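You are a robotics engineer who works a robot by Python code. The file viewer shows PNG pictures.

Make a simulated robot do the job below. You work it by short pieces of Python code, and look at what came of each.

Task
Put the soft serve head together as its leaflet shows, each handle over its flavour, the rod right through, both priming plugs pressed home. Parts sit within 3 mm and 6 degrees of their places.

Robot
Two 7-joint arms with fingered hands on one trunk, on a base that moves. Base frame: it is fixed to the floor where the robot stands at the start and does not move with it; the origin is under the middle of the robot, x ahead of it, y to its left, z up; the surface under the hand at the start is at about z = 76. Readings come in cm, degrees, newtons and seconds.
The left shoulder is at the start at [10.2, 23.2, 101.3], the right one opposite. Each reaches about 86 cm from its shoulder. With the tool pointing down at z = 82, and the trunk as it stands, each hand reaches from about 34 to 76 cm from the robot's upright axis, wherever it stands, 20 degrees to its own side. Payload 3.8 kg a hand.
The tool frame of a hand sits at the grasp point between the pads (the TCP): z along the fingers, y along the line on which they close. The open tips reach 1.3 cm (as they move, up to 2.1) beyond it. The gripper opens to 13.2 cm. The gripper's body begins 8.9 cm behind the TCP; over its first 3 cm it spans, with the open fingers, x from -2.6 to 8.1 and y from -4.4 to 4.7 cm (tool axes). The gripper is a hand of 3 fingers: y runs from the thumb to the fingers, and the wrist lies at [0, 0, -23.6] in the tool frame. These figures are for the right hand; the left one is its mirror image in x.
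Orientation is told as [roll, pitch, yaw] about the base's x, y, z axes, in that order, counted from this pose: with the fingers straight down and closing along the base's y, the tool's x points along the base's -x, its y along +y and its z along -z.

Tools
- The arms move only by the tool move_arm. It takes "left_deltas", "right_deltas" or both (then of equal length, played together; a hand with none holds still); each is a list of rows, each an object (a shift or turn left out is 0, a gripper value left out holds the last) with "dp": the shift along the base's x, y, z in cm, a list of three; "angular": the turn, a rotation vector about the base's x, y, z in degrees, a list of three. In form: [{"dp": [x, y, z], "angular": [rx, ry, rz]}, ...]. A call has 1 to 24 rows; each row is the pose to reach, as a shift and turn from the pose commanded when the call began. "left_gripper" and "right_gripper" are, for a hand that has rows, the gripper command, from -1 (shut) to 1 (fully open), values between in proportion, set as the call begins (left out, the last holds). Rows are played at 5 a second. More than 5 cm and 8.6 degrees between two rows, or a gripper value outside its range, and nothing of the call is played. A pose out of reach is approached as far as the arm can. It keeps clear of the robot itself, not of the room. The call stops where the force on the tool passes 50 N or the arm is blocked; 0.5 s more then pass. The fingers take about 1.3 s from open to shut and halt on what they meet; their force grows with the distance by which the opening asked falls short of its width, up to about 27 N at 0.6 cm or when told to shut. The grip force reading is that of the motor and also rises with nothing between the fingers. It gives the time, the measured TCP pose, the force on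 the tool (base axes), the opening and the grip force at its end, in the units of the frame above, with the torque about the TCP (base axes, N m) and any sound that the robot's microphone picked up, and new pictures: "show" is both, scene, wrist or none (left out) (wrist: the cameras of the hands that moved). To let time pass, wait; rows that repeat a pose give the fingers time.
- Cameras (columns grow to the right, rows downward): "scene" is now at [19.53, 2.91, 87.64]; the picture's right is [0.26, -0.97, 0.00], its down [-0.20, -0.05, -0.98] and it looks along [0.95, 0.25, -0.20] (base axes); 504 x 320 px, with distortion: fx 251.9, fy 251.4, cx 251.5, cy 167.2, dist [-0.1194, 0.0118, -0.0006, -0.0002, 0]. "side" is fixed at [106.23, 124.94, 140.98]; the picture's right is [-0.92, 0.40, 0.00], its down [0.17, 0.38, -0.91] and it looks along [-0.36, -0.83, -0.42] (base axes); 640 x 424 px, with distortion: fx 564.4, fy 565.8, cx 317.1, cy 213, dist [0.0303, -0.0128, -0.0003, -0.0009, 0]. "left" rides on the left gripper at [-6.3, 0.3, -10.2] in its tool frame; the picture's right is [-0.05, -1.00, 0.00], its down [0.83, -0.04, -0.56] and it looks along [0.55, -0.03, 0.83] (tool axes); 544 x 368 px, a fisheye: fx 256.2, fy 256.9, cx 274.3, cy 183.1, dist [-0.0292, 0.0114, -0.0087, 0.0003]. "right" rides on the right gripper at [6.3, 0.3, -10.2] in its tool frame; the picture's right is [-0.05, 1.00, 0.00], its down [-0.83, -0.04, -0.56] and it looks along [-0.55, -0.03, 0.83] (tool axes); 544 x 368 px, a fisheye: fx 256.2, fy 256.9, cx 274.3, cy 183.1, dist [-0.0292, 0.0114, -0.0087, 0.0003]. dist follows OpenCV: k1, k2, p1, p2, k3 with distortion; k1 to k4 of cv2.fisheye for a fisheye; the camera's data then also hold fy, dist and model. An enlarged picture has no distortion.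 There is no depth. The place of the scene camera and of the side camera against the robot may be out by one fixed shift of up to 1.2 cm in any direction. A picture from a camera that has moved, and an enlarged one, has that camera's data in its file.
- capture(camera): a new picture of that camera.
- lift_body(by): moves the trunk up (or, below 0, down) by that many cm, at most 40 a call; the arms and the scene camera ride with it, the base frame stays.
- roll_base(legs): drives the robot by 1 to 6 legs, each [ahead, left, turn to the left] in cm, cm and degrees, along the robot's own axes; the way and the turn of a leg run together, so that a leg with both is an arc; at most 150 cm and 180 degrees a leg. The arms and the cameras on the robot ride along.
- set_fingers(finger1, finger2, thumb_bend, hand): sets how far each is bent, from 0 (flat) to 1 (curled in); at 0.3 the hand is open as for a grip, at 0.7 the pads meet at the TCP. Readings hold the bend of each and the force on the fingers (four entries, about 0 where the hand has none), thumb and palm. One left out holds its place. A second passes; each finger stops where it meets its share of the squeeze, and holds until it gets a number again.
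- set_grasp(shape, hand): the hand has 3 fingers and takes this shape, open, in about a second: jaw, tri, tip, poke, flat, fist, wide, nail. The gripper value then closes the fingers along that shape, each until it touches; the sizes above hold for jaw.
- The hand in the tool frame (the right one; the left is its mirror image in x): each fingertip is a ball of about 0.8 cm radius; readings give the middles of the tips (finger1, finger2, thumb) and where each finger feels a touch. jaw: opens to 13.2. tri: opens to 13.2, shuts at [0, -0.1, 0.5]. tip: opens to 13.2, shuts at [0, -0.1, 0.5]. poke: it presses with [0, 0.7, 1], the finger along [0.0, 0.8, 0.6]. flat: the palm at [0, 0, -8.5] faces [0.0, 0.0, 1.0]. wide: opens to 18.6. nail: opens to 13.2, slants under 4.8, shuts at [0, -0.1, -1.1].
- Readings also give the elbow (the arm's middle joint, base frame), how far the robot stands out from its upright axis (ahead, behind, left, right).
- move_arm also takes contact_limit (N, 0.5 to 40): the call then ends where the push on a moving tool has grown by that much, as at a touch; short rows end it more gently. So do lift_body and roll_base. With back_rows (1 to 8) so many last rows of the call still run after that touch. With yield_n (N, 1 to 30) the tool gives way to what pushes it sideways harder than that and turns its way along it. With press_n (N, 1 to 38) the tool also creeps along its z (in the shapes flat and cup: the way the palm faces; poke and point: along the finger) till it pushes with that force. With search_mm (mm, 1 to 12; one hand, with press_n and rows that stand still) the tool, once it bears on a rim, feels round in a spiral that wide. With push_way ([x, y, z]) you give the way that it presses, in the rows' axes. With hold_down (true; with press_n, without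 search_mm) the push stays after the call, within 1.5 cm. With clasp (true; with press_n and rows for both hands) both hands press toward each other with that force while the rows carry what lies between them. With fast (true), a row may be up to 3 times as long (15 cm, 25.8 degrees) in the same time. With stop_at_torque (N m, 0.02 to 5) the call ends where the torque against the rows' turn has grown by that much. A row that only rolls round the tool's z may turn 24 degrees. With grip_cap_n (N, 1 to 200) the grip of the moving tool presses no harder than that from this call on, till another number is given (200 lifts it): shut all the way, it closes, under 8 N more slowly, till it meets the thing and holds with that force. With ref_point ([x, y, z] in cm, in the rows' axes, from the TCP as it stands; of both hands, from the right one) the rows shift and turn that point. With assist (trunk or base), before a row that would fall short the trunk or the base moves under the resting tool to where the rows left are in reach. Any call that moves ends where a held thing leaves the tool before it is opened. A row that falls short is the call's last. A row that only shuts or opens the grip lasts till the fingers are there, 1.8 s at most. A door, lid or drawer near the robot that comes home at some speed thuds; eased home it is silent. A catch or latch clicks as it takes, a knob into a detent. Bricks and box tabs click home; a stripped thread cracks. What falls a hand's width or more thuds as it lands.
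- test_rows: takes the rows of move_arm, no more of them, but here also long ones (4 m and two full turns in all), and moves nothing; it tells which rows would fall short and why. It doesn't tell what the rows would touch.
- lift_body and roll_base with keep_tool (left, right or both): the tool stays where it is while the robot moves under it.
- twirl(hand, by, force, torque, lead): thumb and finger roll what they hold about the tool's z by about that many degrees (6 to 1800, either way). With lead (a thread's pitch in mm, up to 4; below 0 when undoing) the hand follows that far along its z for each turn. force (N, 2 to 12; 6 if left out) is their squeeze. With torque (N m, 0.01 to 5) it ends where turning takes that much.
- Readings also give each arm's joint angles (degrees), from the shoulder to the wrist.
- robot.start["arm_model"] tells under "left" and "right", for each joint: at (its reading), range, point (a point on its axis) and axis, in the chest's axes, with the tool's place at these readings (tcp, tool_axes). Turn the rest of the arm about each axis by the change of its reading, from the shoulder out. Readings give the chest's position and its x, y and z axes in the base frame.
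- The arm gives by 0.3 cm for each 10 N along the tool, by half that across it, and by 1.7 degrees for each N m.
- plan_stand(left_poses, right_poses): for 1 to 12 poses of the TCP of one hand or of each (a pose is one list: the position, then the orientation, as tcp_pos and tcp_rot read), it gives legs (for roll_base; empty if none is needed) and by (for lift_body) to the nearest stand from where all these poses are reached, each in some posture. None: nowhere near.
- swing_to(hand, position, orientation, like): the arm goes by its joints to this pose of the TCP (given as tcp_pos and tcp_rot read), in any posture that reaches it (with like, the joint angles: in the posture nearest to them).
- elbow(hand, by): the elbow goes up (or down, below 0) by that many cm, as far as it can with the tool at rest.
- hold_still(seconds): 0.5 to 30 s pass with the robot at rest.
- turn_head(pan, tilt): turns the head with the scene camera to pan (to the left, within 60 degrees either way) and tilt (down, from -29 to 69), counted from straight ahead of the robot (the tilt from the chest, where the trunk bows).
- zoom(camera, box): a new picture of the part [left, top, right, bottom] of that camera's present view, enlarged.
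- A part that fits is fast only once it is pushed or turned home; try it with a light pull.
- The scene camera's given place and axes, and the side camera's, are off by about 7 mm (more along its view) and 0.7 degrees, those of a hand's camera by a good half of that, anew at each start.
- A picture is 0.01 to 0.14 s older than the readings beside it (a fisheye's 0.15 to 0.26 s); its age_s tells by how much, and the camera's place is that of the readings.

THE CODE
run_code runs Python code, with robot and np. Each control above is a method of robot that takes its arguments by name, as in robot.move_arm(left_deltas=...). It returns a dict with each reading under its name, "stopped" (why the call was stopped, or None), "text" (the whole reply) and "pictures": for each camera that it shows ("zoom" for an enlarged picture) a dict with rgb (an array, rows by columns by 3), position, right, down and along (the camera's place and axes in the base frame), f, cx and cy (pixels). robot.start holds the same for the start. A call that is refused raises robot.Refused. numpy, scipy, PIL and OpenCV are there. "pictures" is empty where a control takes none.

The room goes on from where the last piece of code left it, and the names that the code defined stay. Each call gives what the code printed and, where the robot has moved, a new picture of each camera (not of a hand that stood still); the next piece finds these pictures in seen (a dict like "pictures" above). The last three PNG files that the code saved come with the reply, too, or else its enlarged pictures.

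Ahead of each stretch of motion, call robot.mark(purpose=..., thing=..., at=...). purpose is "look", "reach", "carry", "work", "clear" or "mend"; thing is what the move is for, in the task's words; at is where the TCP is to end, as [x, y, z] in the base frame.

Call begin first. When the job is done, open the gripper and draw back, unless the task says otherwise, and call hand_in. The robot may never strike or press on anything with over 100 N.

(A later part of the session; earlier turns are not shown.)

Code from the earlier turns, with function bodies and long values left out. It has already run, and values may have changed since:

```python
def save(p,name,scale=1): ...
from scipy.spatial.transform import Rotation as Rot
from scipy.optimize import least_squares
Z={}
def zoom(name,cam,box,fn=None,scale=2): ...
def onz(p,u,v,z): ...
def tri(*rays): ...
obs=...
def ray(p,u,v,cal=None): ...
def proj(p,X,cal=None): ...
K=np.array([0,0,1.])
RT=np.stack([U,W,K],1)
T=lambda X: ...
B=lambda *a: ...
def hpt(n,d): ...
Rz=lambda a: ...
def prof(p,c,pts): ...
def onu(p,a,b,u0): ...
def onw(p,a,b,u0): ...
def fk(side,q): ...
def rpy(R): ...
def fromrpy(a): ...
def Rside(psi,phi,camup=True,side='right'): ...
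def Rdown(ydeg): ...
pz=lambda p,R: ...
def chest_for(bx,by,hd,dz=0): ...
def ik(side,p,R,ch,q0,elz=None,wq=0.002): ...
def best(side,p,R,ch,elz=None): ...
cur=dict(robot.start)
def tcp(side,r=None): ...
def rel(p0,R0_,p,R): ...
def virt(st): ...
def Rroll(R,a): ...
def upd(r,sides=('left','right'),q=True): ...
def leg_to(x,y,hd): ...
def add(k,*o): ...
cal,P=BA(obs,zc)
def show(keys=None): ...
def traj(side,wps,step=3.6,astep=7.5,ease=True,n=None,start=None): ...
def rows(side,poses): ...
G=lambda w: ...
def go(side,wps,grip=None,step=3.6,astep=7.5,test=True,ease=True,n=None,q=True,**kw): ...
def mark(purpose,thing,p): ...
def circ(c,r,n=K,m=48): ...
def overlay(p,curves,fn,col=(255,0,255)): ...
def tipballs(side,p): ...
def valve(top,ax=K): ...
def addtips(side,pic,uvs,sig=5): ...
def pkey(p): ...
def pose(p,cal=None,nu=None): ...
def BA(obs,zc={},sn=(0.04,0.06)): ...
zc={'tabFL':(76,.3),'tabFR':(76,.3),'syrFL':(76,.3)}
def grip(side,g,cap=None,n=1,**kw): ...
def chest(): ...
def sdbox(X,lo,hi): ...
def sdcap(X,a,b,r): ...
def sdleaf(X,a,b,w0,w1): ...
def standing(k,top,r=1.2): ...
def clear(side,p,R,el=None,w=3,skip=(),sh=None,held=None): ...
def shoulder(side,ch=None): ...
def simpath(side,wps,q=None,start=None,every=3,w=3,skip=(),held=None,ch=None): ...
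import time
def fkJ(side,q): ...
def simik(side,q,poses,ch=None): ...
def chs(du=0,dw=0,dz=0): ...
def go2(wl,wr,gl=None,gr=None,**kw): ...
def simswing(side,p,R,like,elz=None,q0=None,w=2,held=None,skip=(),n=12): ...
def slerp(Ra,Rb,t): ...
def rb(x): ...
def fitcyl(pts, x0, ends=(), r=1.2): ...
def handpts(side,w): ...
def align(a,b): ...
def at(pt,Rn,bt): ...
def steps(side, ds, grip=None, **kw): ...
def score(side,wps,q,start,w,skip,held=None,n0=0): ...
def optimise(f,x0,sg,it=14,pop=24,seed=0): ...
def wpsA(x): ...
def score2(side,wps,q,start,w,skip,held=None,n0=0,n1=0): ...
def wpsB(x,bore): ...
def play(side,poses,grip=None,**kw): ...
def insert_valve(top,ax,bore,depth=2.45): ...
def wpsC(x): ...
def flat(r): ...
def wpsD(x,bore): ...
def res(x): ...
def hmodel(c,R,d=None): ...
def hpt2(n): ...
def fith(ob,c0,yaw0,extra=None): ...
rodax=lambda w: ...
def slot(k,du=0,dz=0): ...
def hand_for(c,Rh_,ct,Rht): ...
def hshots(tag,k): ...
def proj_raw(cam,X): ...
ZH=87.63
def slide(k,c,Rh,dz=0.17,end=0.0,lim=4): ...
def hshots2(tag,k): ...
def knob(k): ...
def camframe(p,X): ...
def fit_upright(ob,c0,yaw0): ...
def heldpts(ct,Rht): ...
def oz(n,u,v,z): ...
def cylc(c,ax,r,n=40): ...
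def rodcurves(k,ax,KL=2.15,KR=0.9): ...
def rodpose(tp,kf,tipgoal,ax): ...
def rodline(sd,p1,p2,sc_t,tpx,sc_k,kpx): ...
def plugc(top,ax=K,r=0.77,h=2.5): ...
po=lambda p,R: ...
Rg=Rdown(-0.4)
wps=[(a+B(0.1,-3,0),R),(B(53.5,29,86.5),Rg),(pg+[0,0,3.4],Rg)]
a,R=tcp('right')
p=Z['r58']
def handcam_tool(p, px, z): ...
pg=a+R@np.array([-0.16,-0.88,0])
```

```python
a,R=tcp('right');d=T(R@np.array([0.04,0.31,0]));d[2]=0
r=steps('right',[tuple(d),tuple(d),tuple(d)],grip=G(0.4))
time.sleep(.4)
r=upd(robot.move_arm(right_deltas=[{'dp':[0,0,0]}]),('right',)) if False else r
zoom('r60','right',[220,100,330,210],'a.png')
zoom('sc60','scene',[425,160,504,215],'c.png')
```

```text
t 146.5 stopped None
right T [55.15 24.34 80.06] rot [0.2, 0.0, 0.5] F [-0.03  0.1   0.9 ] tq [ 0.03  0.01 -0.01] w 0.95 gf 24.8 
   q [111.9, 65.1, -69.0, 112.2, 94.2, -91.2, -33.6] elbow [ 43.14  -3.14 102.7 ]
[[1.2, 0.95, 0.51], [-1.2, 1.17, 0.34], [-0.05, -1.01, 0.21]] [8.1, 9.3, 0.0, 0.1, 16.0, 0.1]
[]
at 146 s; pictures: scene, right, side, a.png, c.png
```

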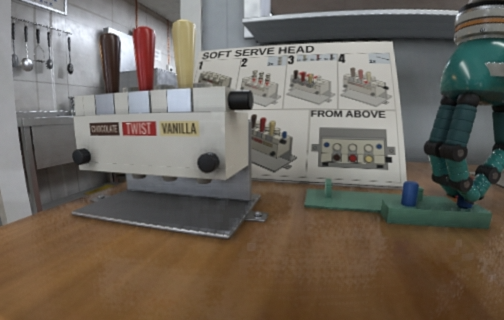

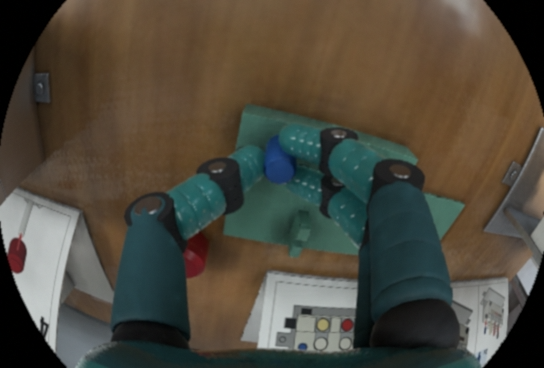

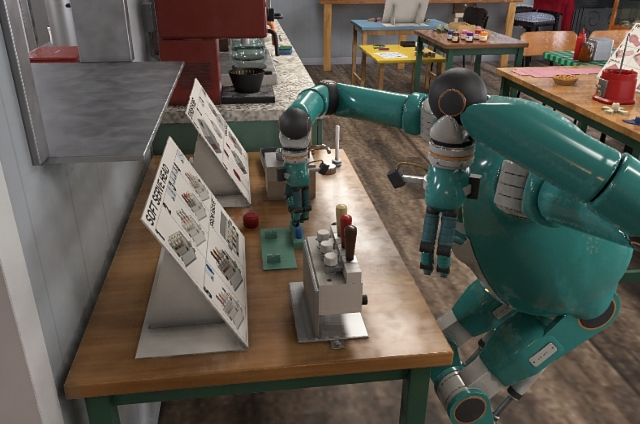

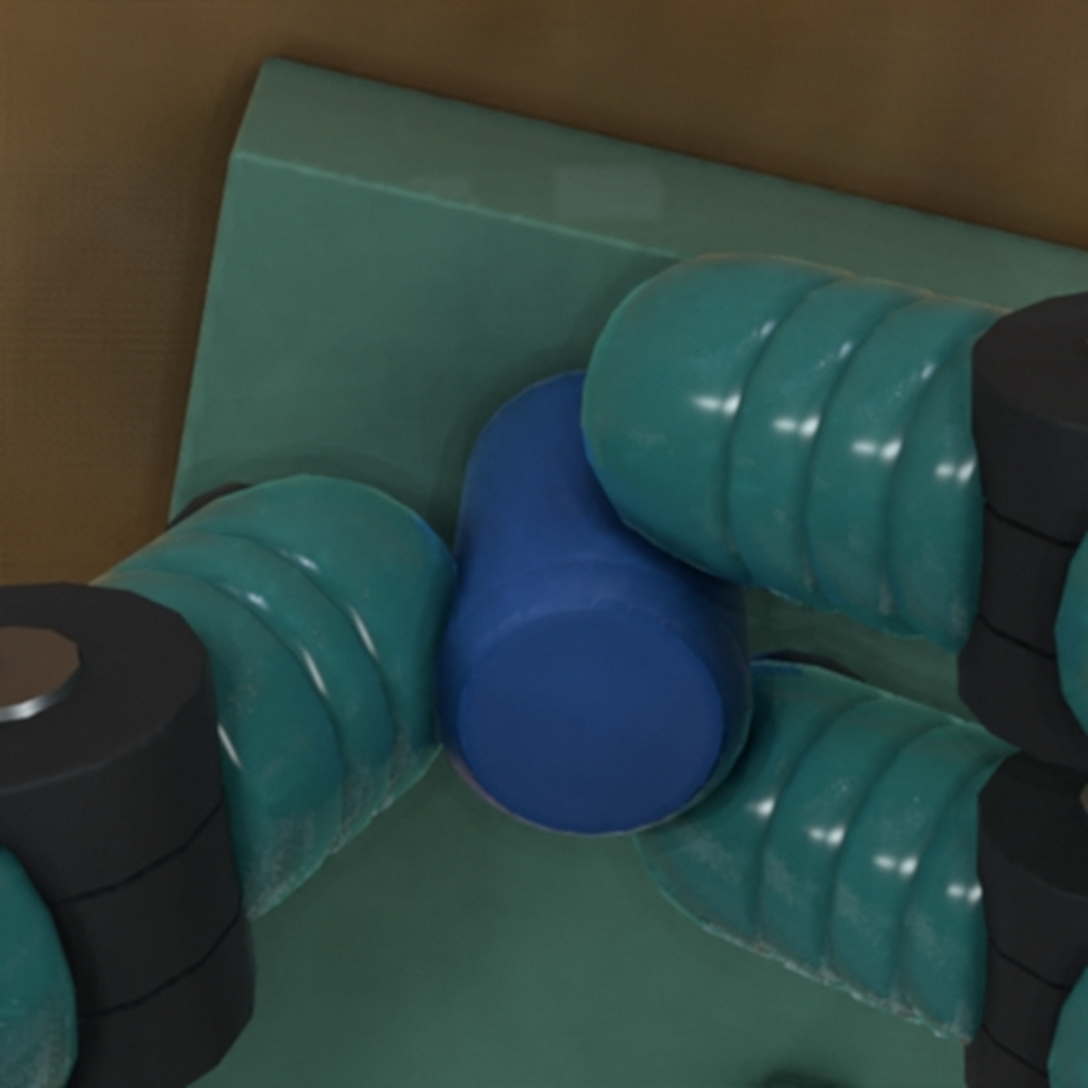

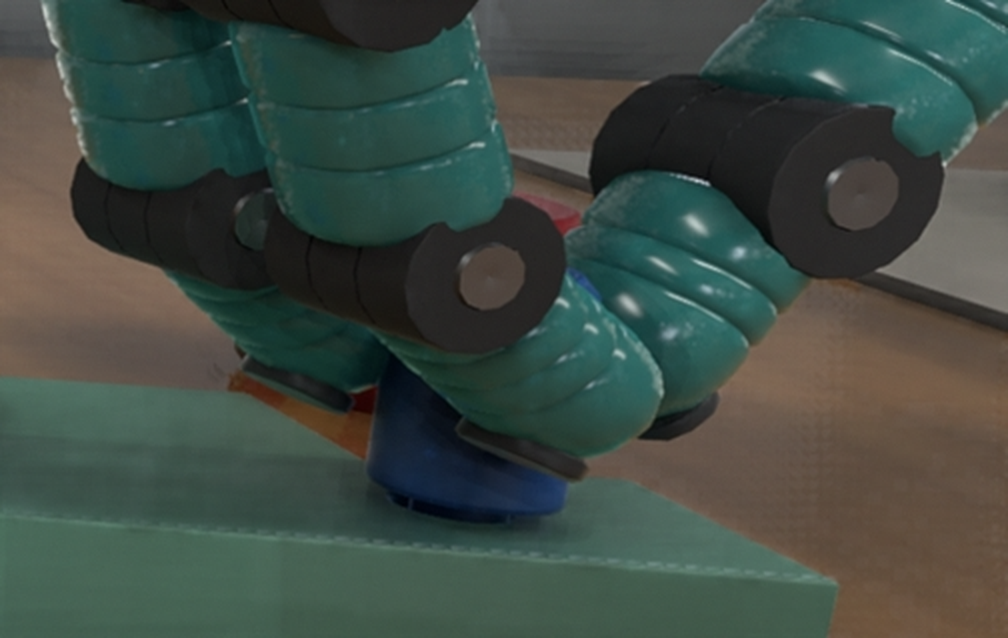

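```python
mark('carry','priming plug',P['pR']+B(-.3,0,5))
r=steps('right',[(0,0,.4),(0,0,1.1),(0,0,2.0),(0,0,2.8),(0,0,3.2)])
time.sleep(.3)
zoom('r61','right',[220,100,330,210],'a.png')
zoom('sd61','side',[277,198,317,233],'b.png')
zoom('sc61','scene',[430,145,504,205],'c.png')
```

```text
t 147.8 stopped None
right T [54.96 24.4  83.26] rot [0.2, 0.0, 0.5] F [-0.15  0.17  0.4 ] tq [-0.02  0.    0.02] w 0.92 gf 23.7 
   q [114.7, 65.5, -66.9, 111.5, 97.5, -94.4, -33.7] elbow [ 43.44  -3.1  104.02]
[[1.2, 0.81, 0.38], [-1.21, 1.17, 0.41], [-0.05, -1.01, 0.21]] [10.2, 12.9, 0.0, 0.1, 19.7, 0.0]
[]
at 148 s; pictures: scene, right, side, a.png, b.png, c.png
```

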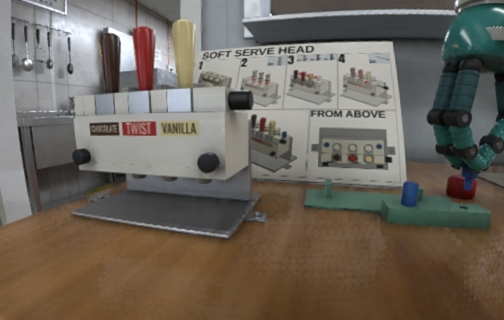

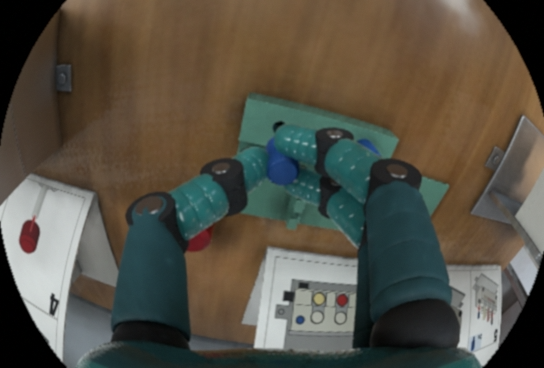

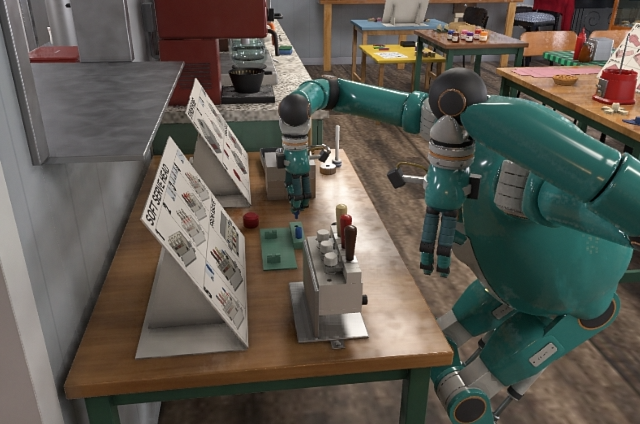

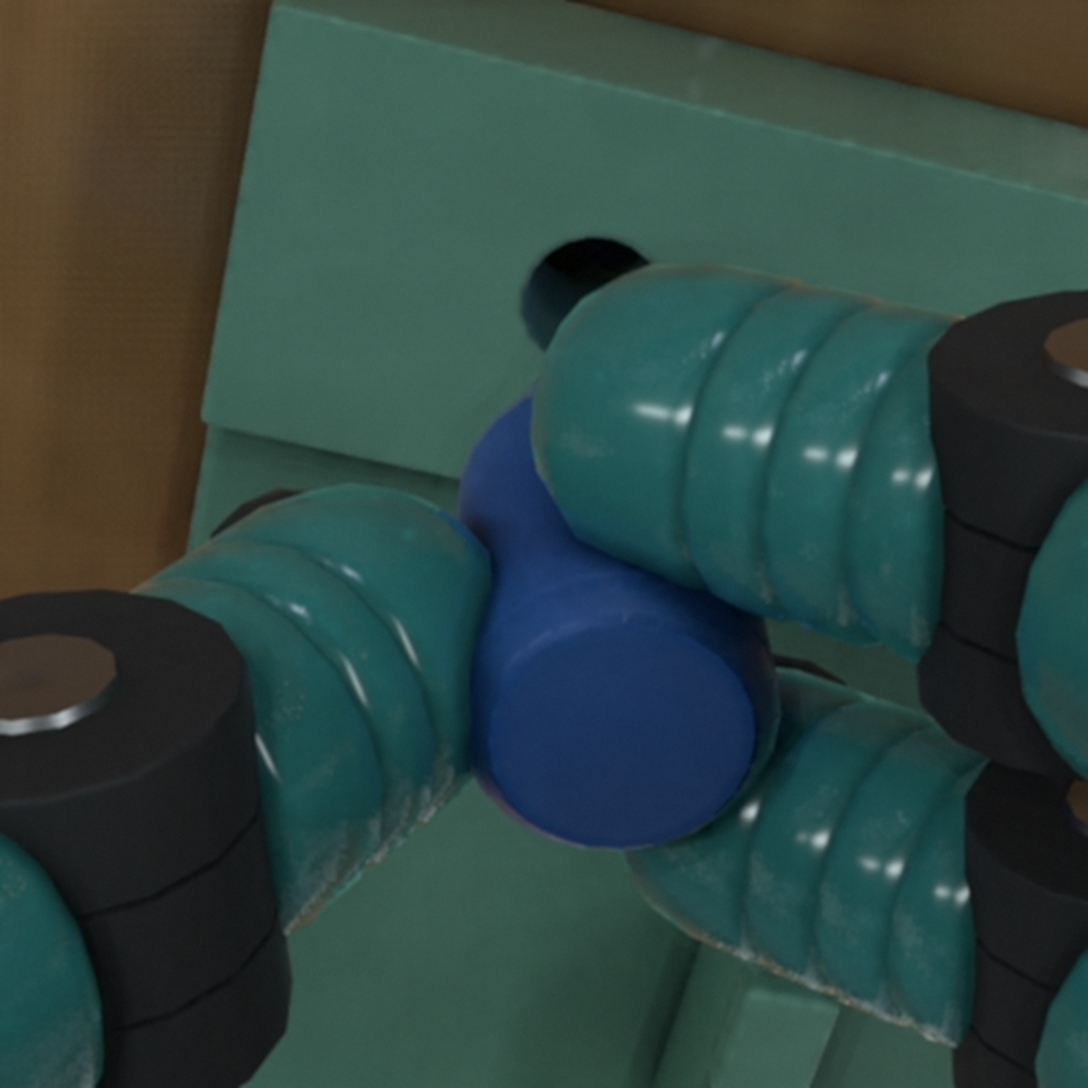

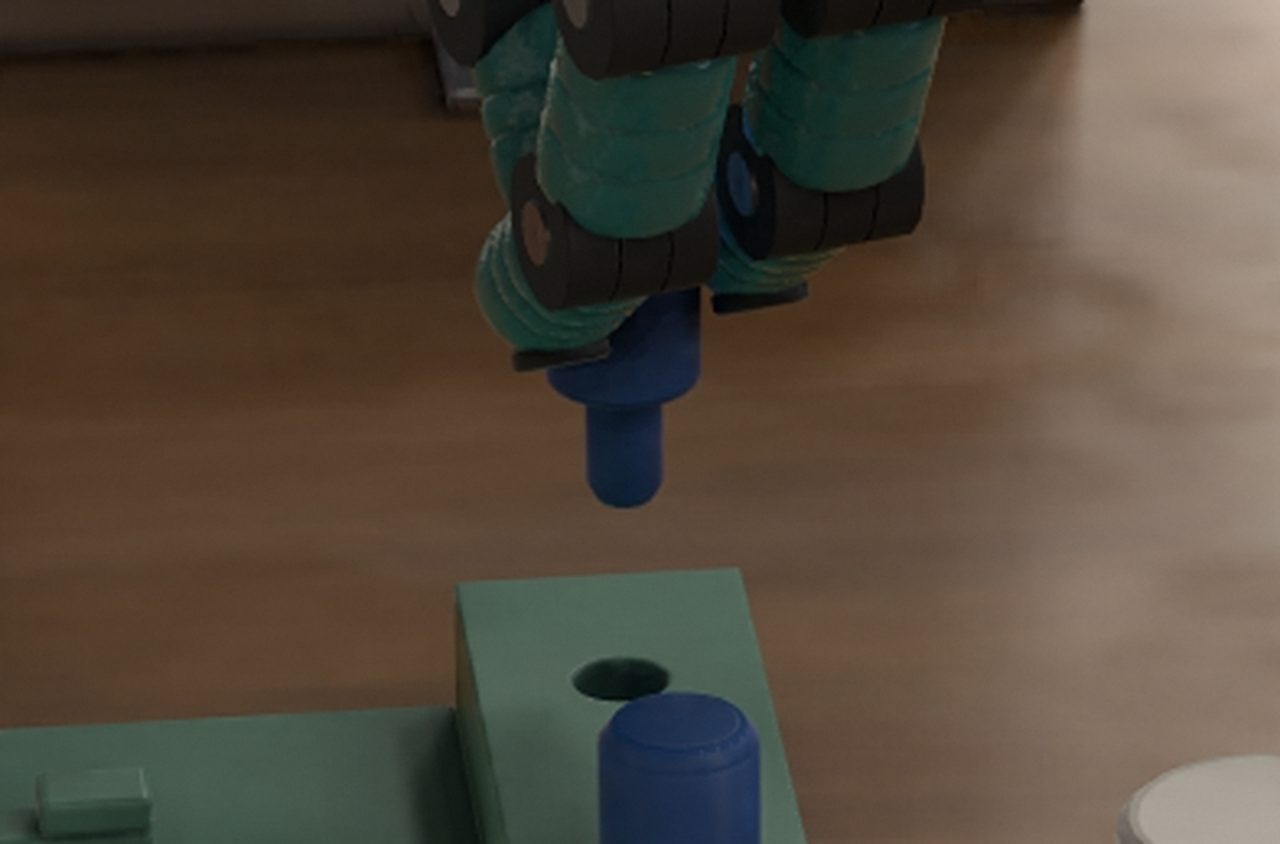

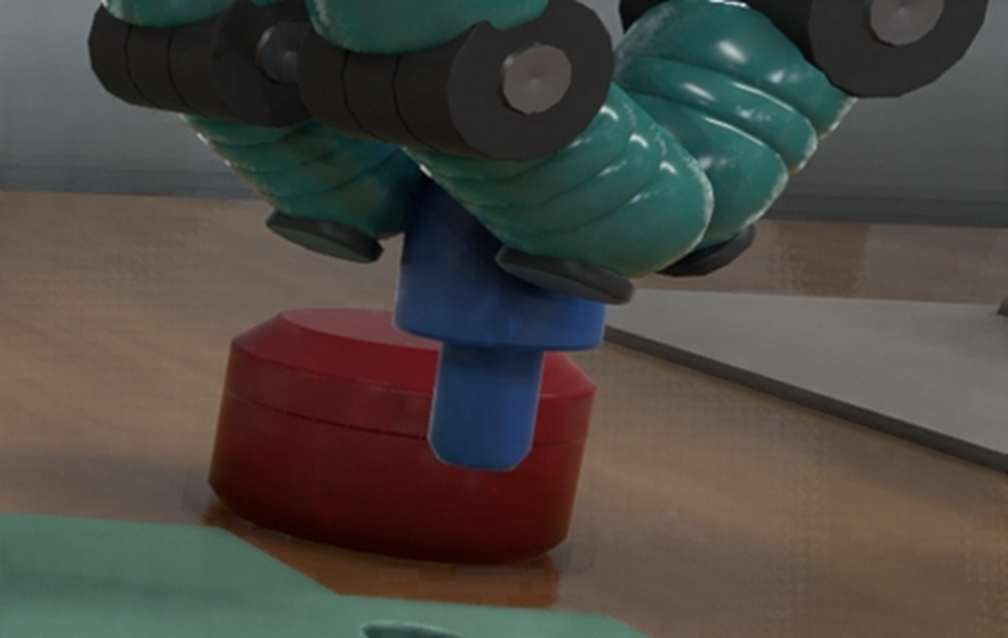

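```python
a,R=tcp('right')
tipp,e=tri(ray(Z['sc61'],477,462),ray(Z['sd61'],624,495));sh,e2=tri(ray(Z['sc61'],499,329),ray(Z['sd61'],623,368))
print(T(tipp),e,T(sh),e2,np.linalg.norm(sh-tipp))
def plugmodel(tip,ax,SLn=1.4,HL=2.55):
    e1=np.cross(ax,RT[:,0]);e1/=np.linalg.norm(e1);e2=np.cross(ax,e1);t=np.linspace(0,2*np.pi,40);C=np.outer(np.cos(t),e1)+np.outer(np.sin(t),e2)
    return [tip+h*ax+r*C for h,r in[(0,.28),(.25,.4),(SLn,.4),(SLn+.05,.79),(SLn+HL-.25,.79),(SLn+HL,.62)]]
def topfrom(tip,nm,px,L=3.95):
    o,d=ray(Z[nm],*px);b=(tip-o)@d;h=np.linalg.norm(tip-o-b*d);return o+d*(b-np.sqrt(L*L-h*h))
top=topfrom(tipp,'r61',(622,733));ax=(top-tipp)/3.95;print(T(top),T(ax),R.T@ax,T((sh-tipp)/np.linalg.norm(sh-tipp)))
overlay(Z['sc61'],plugmodel(tipp,ax),'a.png');overlay(Z['sd61'],plugmodel(tipp,ax),'b.png');overlay(Z['r61'],plugmodel(tipp,ax),'c.png')
```

```text
[55.06 24.5  79.86] [0.01, 0.01] [55.06 24.54 81.31] [0.01, 0.01] 1.4541397650037444
[55.04 24.82 83.79] [-0.01  0.08  1.  ] [-0.02  0.08 -1.  ] [-0.    0.02  1.  ]
at 148 s; pictures: a.png, b.png, c.png
```

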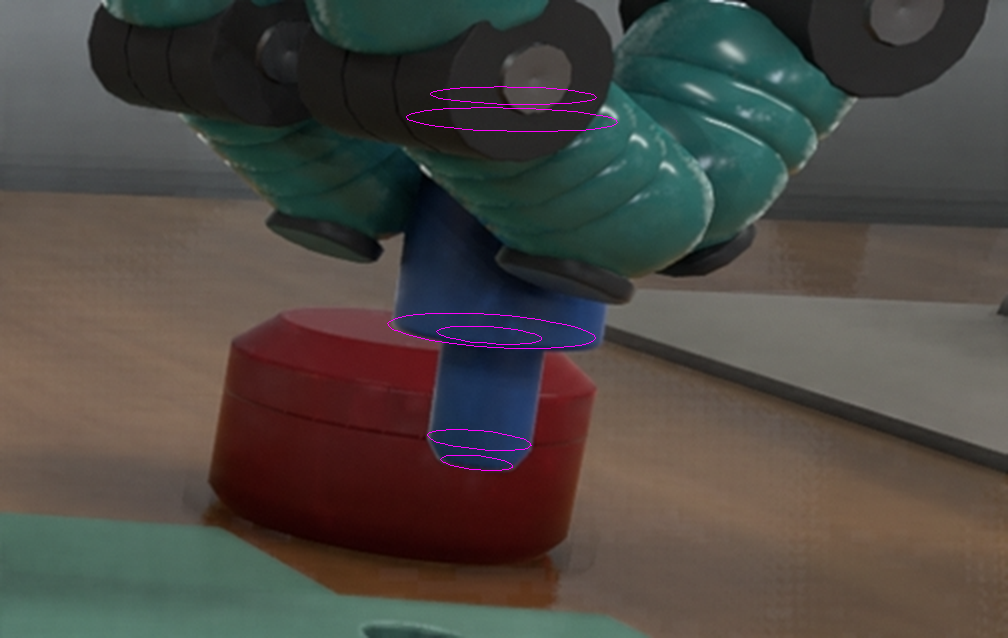

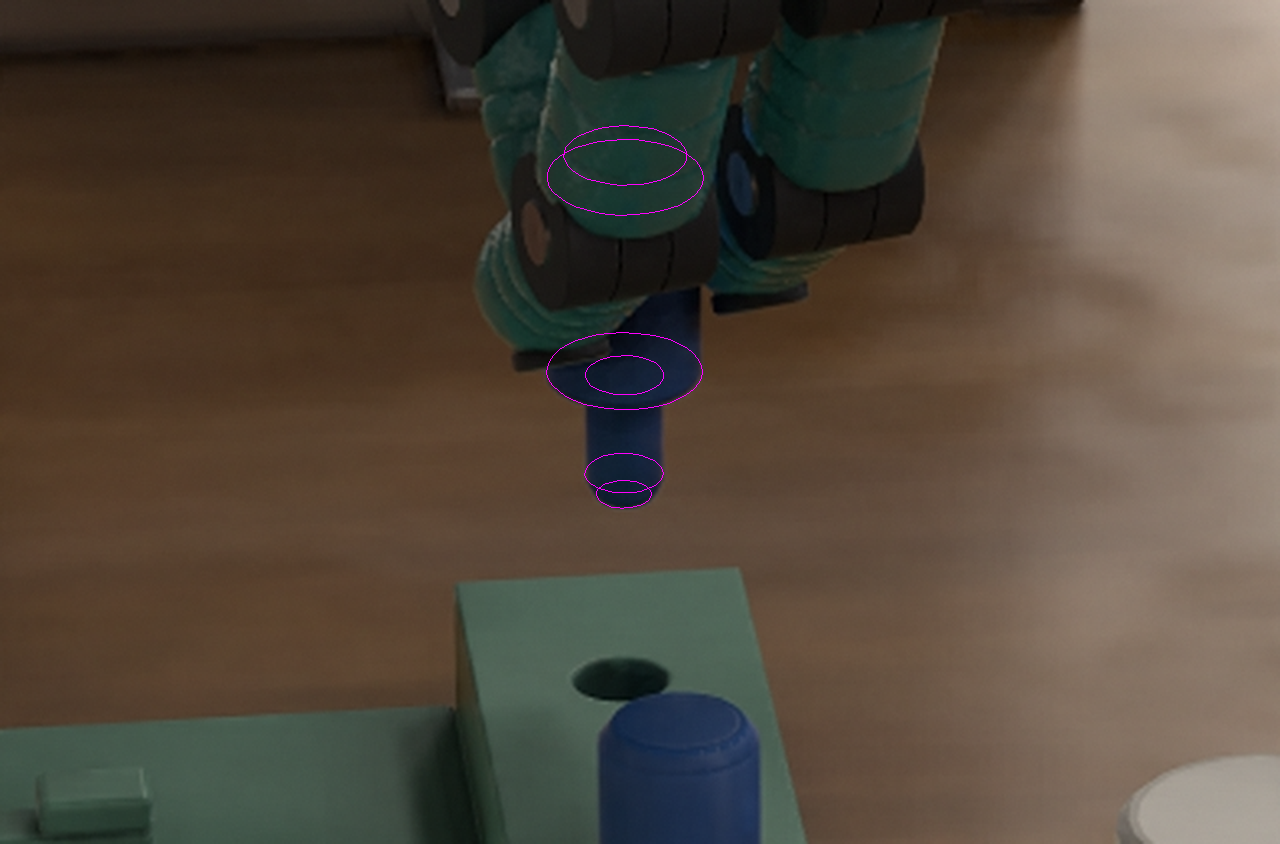

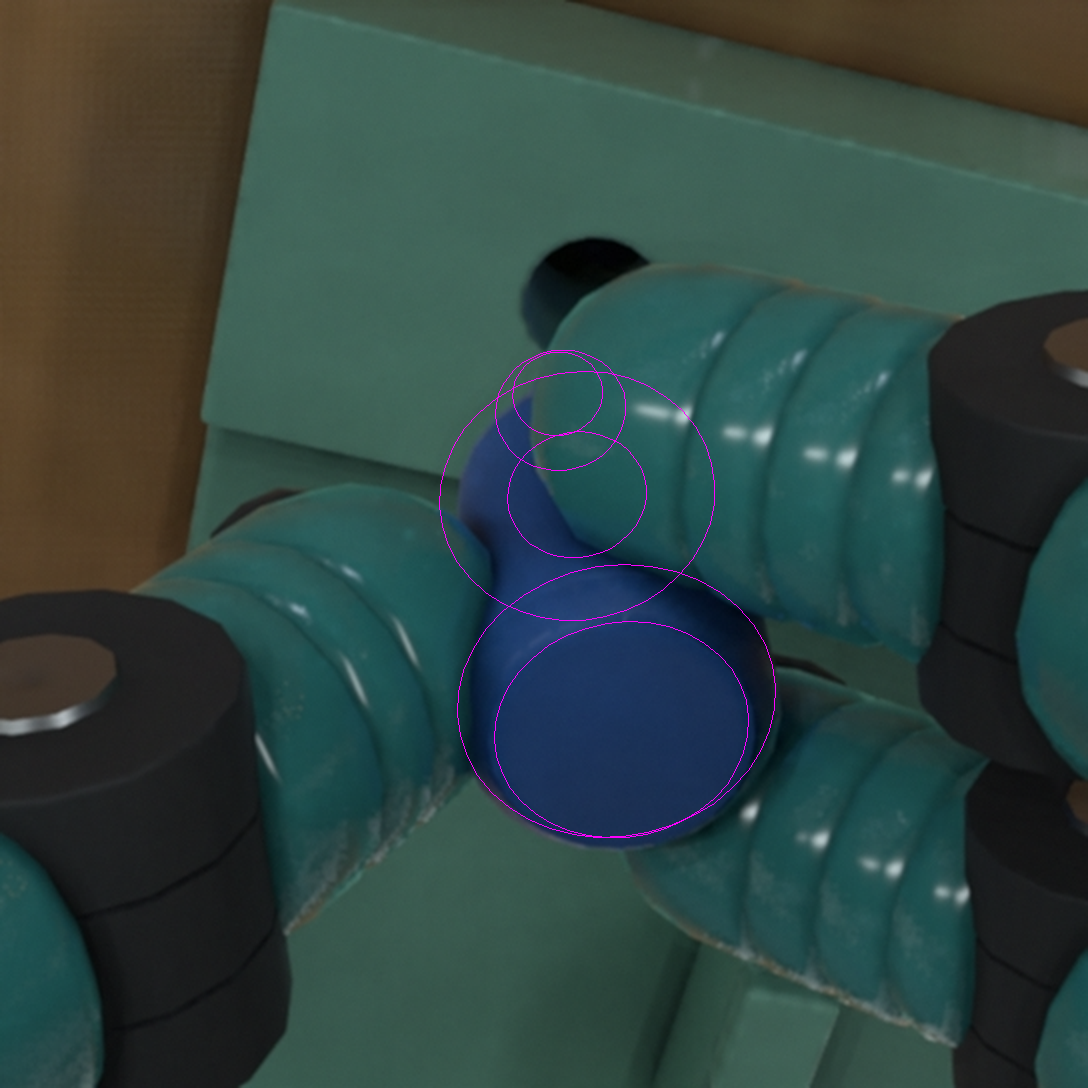

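```python
Rg=Rdown(-0.4)
tt=R.T@(tipp-a);print(tt)
tt=np.array([-0.1,0.2,3.42]);axt=np.array([0,0.03,-1.]);axt/=np.linalg.norm(axt)
def upright(Rg,axt):
    d=Rg@axt;v=np.cross(d,K);return Rot.from_rotvec(v).as_matrix()@Rg
Rt=upright(Rg,axt);pt=P['pR'].copy();pt[2]=ZH+0.8;pt=pt-Rt@tt;print(T(pt),rpy(Rt))
held=np.array([np.r_[tt+axt*h,r] for h,r in[(.3,.4),(1,.4),(2.2,.8),(3.2,.8)]])
wps=[(B(55,27,87.5),slerp(R,Rt,.22)),(B(54.6,36,91.6),slerp(R,Rt,.65)),(B(53.8,45.5,92.6),Rt),(pt,Rt)]
q,st=simpath('right',wps,w=.6,held=held,every=2)
print(T(P['pR']))
```

```text
[-0.12  0.06  3.4 ]
[53.23 50.66 91.84] [   1.72    0.   -106.2 ]
0 [55. 25. 84.] [116.  65. -67. 111.  98. -95. -29.] 0.0 el [ 43.  -3. 105.] [('plugs', 0.2), ('table', 4.5)]
2 [55. 26. 87.] [120.  63. -66. 109. 101. -97. -13.] 0.0 el [ 44.  -1. 106.] [('plugs', 3.0), ('table', 7.3)]
4 [55. 29. 89.] [123.  60. -67. 107. 102. -98.   4.] 0.0 el [ 45.   1. 107.] [('plugs', 4.8), ('table', 9.1)]
6 [55. 32. 90.] [127.  55. -68. 104. 104. -99.  21.] 0.0 el [ 46.   3. 108.] [('plugs', 6.3), ('table', 10.6)]
8 [55. 35. 91.] [130.  50. -69. 100. 104. -98.  38.] 0.0 el [ 47.   6. 109.] [('plugs', 7.6), ('prop', 10.3)]
10 [54. 38. 92.] [133.  45. -71.  96. 105. -98.  55.] 0.0 el [ 47.   9. 110.] [('kV', 9.2), ('plugs', 9.3)]
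12 [54. 42. 92.] [136.  40. -73.  92. 106. -97.  71.] 0.0 el [ 47.  13. 111.] [('body', 6.6), ('lug1', 7.0)]
14 [54. 46. 93.] [139.  32. -74.  84. 106. -96.  84.] 0.0 el [ 47.  17. 112.] [('body', 2.9), ('lug1', 3.1)]
16 [53. 51. 92.] [140.  24. -75.  77. 105. -96.  85.] 0.0 el [ 47.  22. 112.] [('vV', 0.6), ('body', 0.6)]
[53.53 50.56 87.58]
at 148 s; pictures: none, as the robot has not moved
```

```python
pt=pt+B(0.05,-0.1,0)
wps=[(B(55,27,87.5),slerp(R,Rt,.22)),(B(54.6,36,91.6),slerp(R,Rt,.65)),(B(53.8,45.5,92.6),Rt),(pt,Rt)]
mark('carry','priming plug',pt)
r=go('right',wps,astep=8)
time.sleep(.3)
print(cur['right_fingertips'],cur['right_finger forces'])
zoom('r62','right',[200,50,350,200],'a.png')
zoom('sd62','side',[303,208,343,250],'b.png')
zoom('sc62','scene',[190,45,260,105],'c.png')
```

```text
t 151.7 stopped None
right T [53.41 50.48 91.85] rot [1.7, 0.2, -106.5] F [ 0.22 -0.04  0.  ] tq [-0.03  0.    0.01] w 0.88 gf 22.1 
   q [139.9, 24.6, -75.0, 77.1, 105.2, -95.5, 84.6] elbow [ 47.05  21.69 111.67]
["right joints allow a turn about the tool's z of: [90.0, -250.0]"]
[[1.2, 0.81, 0.38], [-1.21, 1.17, 0.41], [-0.06, -1.01, 0.26]] [9.8, 13.7, 0.0, 0.0, 18.2, 0.1]
at 152 s; pictures: scene, right, side, a.png, b.png, c.png
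```

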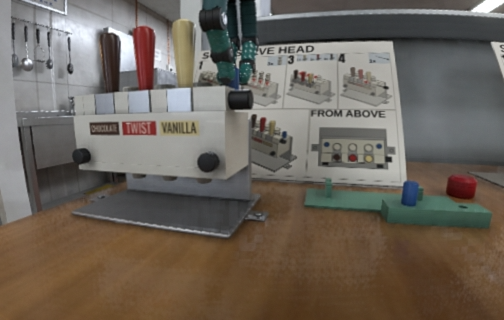

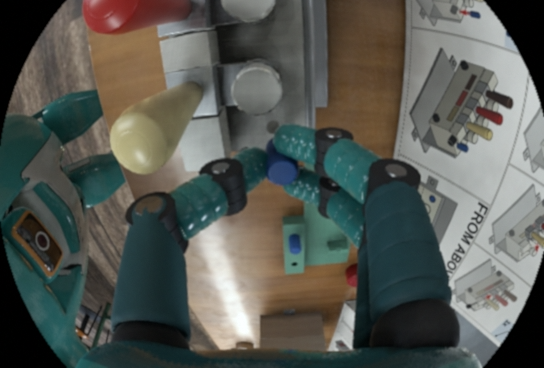

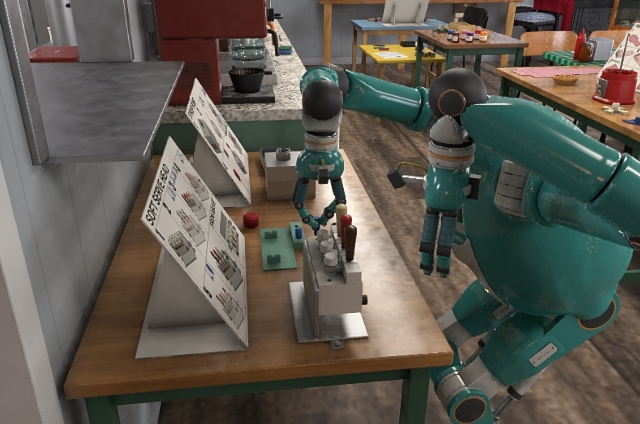

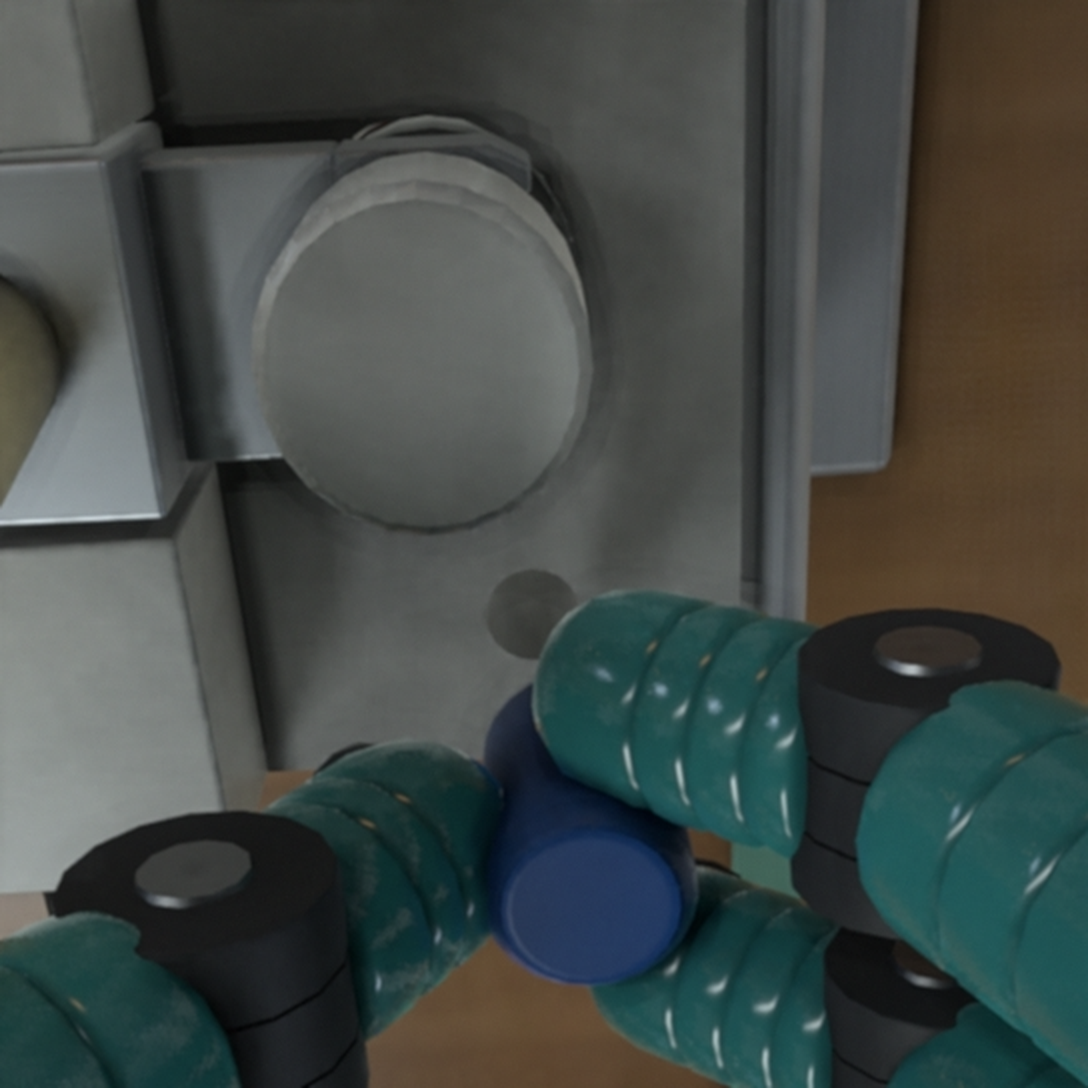

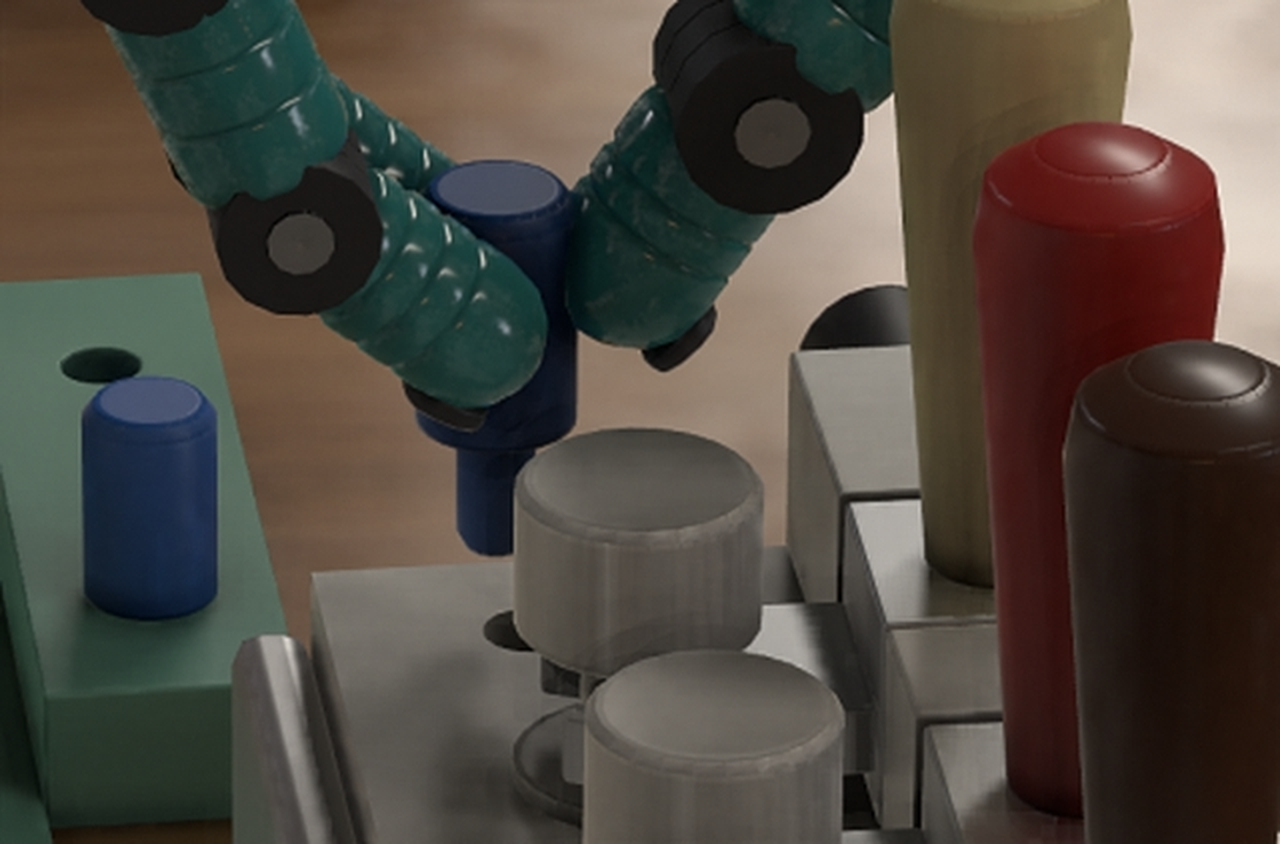

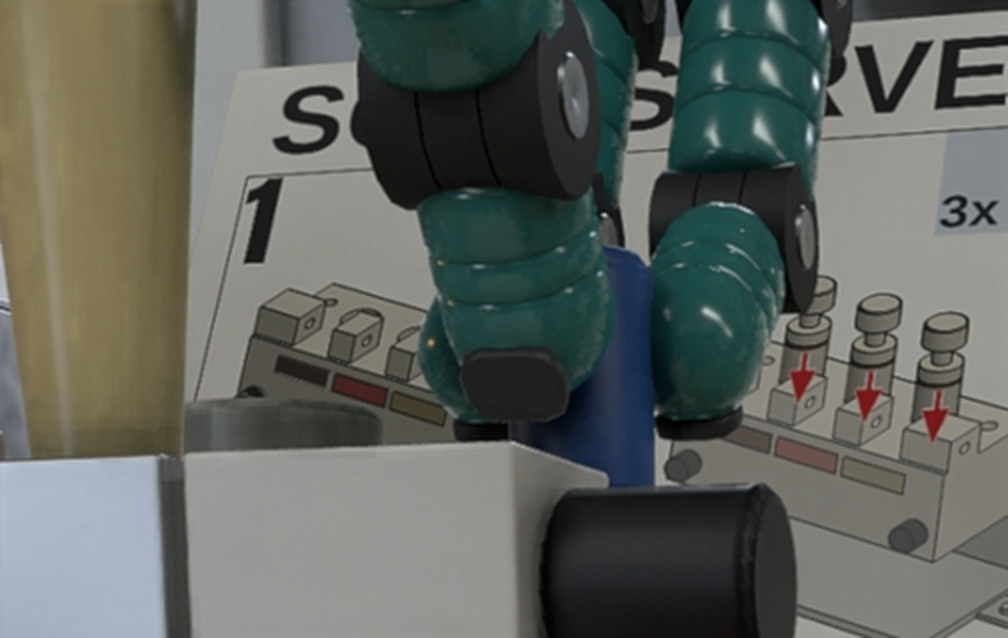

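```python
add('pR',('r62',533,614),('sd62',528,630));add('lug1TLR',('r62',174,539),('sd62',840,495));add('lug2TRR',('r62',93,145));add('lugTRR',('sd62',792,353),('sc62',607,476));add('lugTRF',('sc62',511,441));add('lug1TLF',('sc62',186,453));add('plL',('sd62',149,400))
BA(obs,zc);print(T(P['pR']))
SLn,PL=1.45,4.0
def fitplug(cen,sil,rim,tip0,ax0=K):
    # cen: (pic,u,v,h) axis points; sil: (pic,u,v,r) side outline; rim: (pic,u,v,h,r) points on a circle
    cams=sorted({o[0] for o in cen+sil+rim})
    def geo(x): ax=ax0+np.r_[x[3:5],0];return x[:3],ax/np.linalg.norm(ax)
    def res(x):
        tip,ax=geo(x);out=[];S=lambda n:x[5+3*cams.index(n):8+3*cams.index(n)]
        for n,u,v,h in cen: o,d=ray(Z[n],u,v);e=tip+S(n)+h*ax-o;out+=list(e-d*(e@d))
        for n,u,v,r in sil: o,d=ray(Z[n],u,v);m=np.cross(d,ax);out.append(abs((tip+S(n)-o)@m)/np.linalg.norm(m)-r)
        for n,u,v,h,r in rim:
            o,d=ray(Z[n],u,v);c=tip+S(n)+h*ax;X=o+d*((c-o)@ax)/(d@ax);rad=(X-c)/np.linalg.norm(X-c);e=c+r*rad-o;out.append(np.linalg.norm(np.cross(e,d))*np.sign(np.linalg.norm(X-c)-r))
        return np.r_[np.array(out)/0.02,x[5:]/0.04]
    s=least_squares(res,np.r_[tip0,0,0,np.zeros(3*len(cams))],loss='soft_l1');tip,ax=geo(s.x)
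    print('res',(s.fun[:-3*len(cams)]*.2).round(1),dict(zip(cams,(s.x[5:].reshape(-1,3)@RT).round(2).tolist())))
    print('tip',T(tip),'tilt(u,w) deg',np.degrees(T(ax)[:2]).round(1));return tip,ax
a,R=tcp('right')
tipp,ax=fitplug([('r62',593,908,PL),('sd62',497,189,PL)],
  [('sd62',418,405,.79),('sd62',577,395,.79),('sd62',457,480,.4),('sd62',457,520,.4),('sd62',534,455,.4),('sc62',654,470,.79),('sc62',652,290,.79),('sc62',511,432,.79)],
  [('r62',485,755,SLn,.79),('r62',500,712,SLn,.79),('r62',525,690,SLn,.79),('sd62',495,554,0,.28),('sd62',500,450,SLn,.79)],a+R@tt)
print('offset from hole',T(tipp-P['pR']))
overlay(Z['sc62'],plugmodel(tipp,ax,1.45),'a.png');overlay(Z['sd62'],plugmodel(tipp,ax,1.45)+[circ(P['pR'],.45)],'b.png');overlay(Z['r62'],plugmodel(tipp,ax,1.45)+[circ(P['pR'],.45)],'c.png')
```

```text
{'scene': array([0.27, 0.93, 0.45, 0.47, 0.38, 0.21]), 'side': array([ 0.35,  0.66,  0.01, -0.45,  0.4 , -0.12]), 'left': array([ 0.07, -0.46,  0.04,  0.11,  0.05,  0.05]), 'right': array([ 0.17,  0.36, -0.08, -0.15, -0.66, -0.16])} rms 0.55
[53.54 50.56 87.57]
res [ 0.   0.1 -0.  -0.1 -0.3  0.6 -0.1 -0.  -0.  -0.  -0.4 -0.3  0.1 -0.   0.   0.  -0.1 -0.1 -0.1] {'r62': [0.03, -0.14, 0.03], 'sc62': [-0.02, 0.07, -0.0], 'sd62': [0.01, 0.01, -0.02]}
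tip [53.82 50.25 88.47] tilt(u,w) deg [0.6 1.5]
offset from hole [ 0.28 -0.32  0.9 ]
at 152 s; pictures: a.png, b.png, c.png
```

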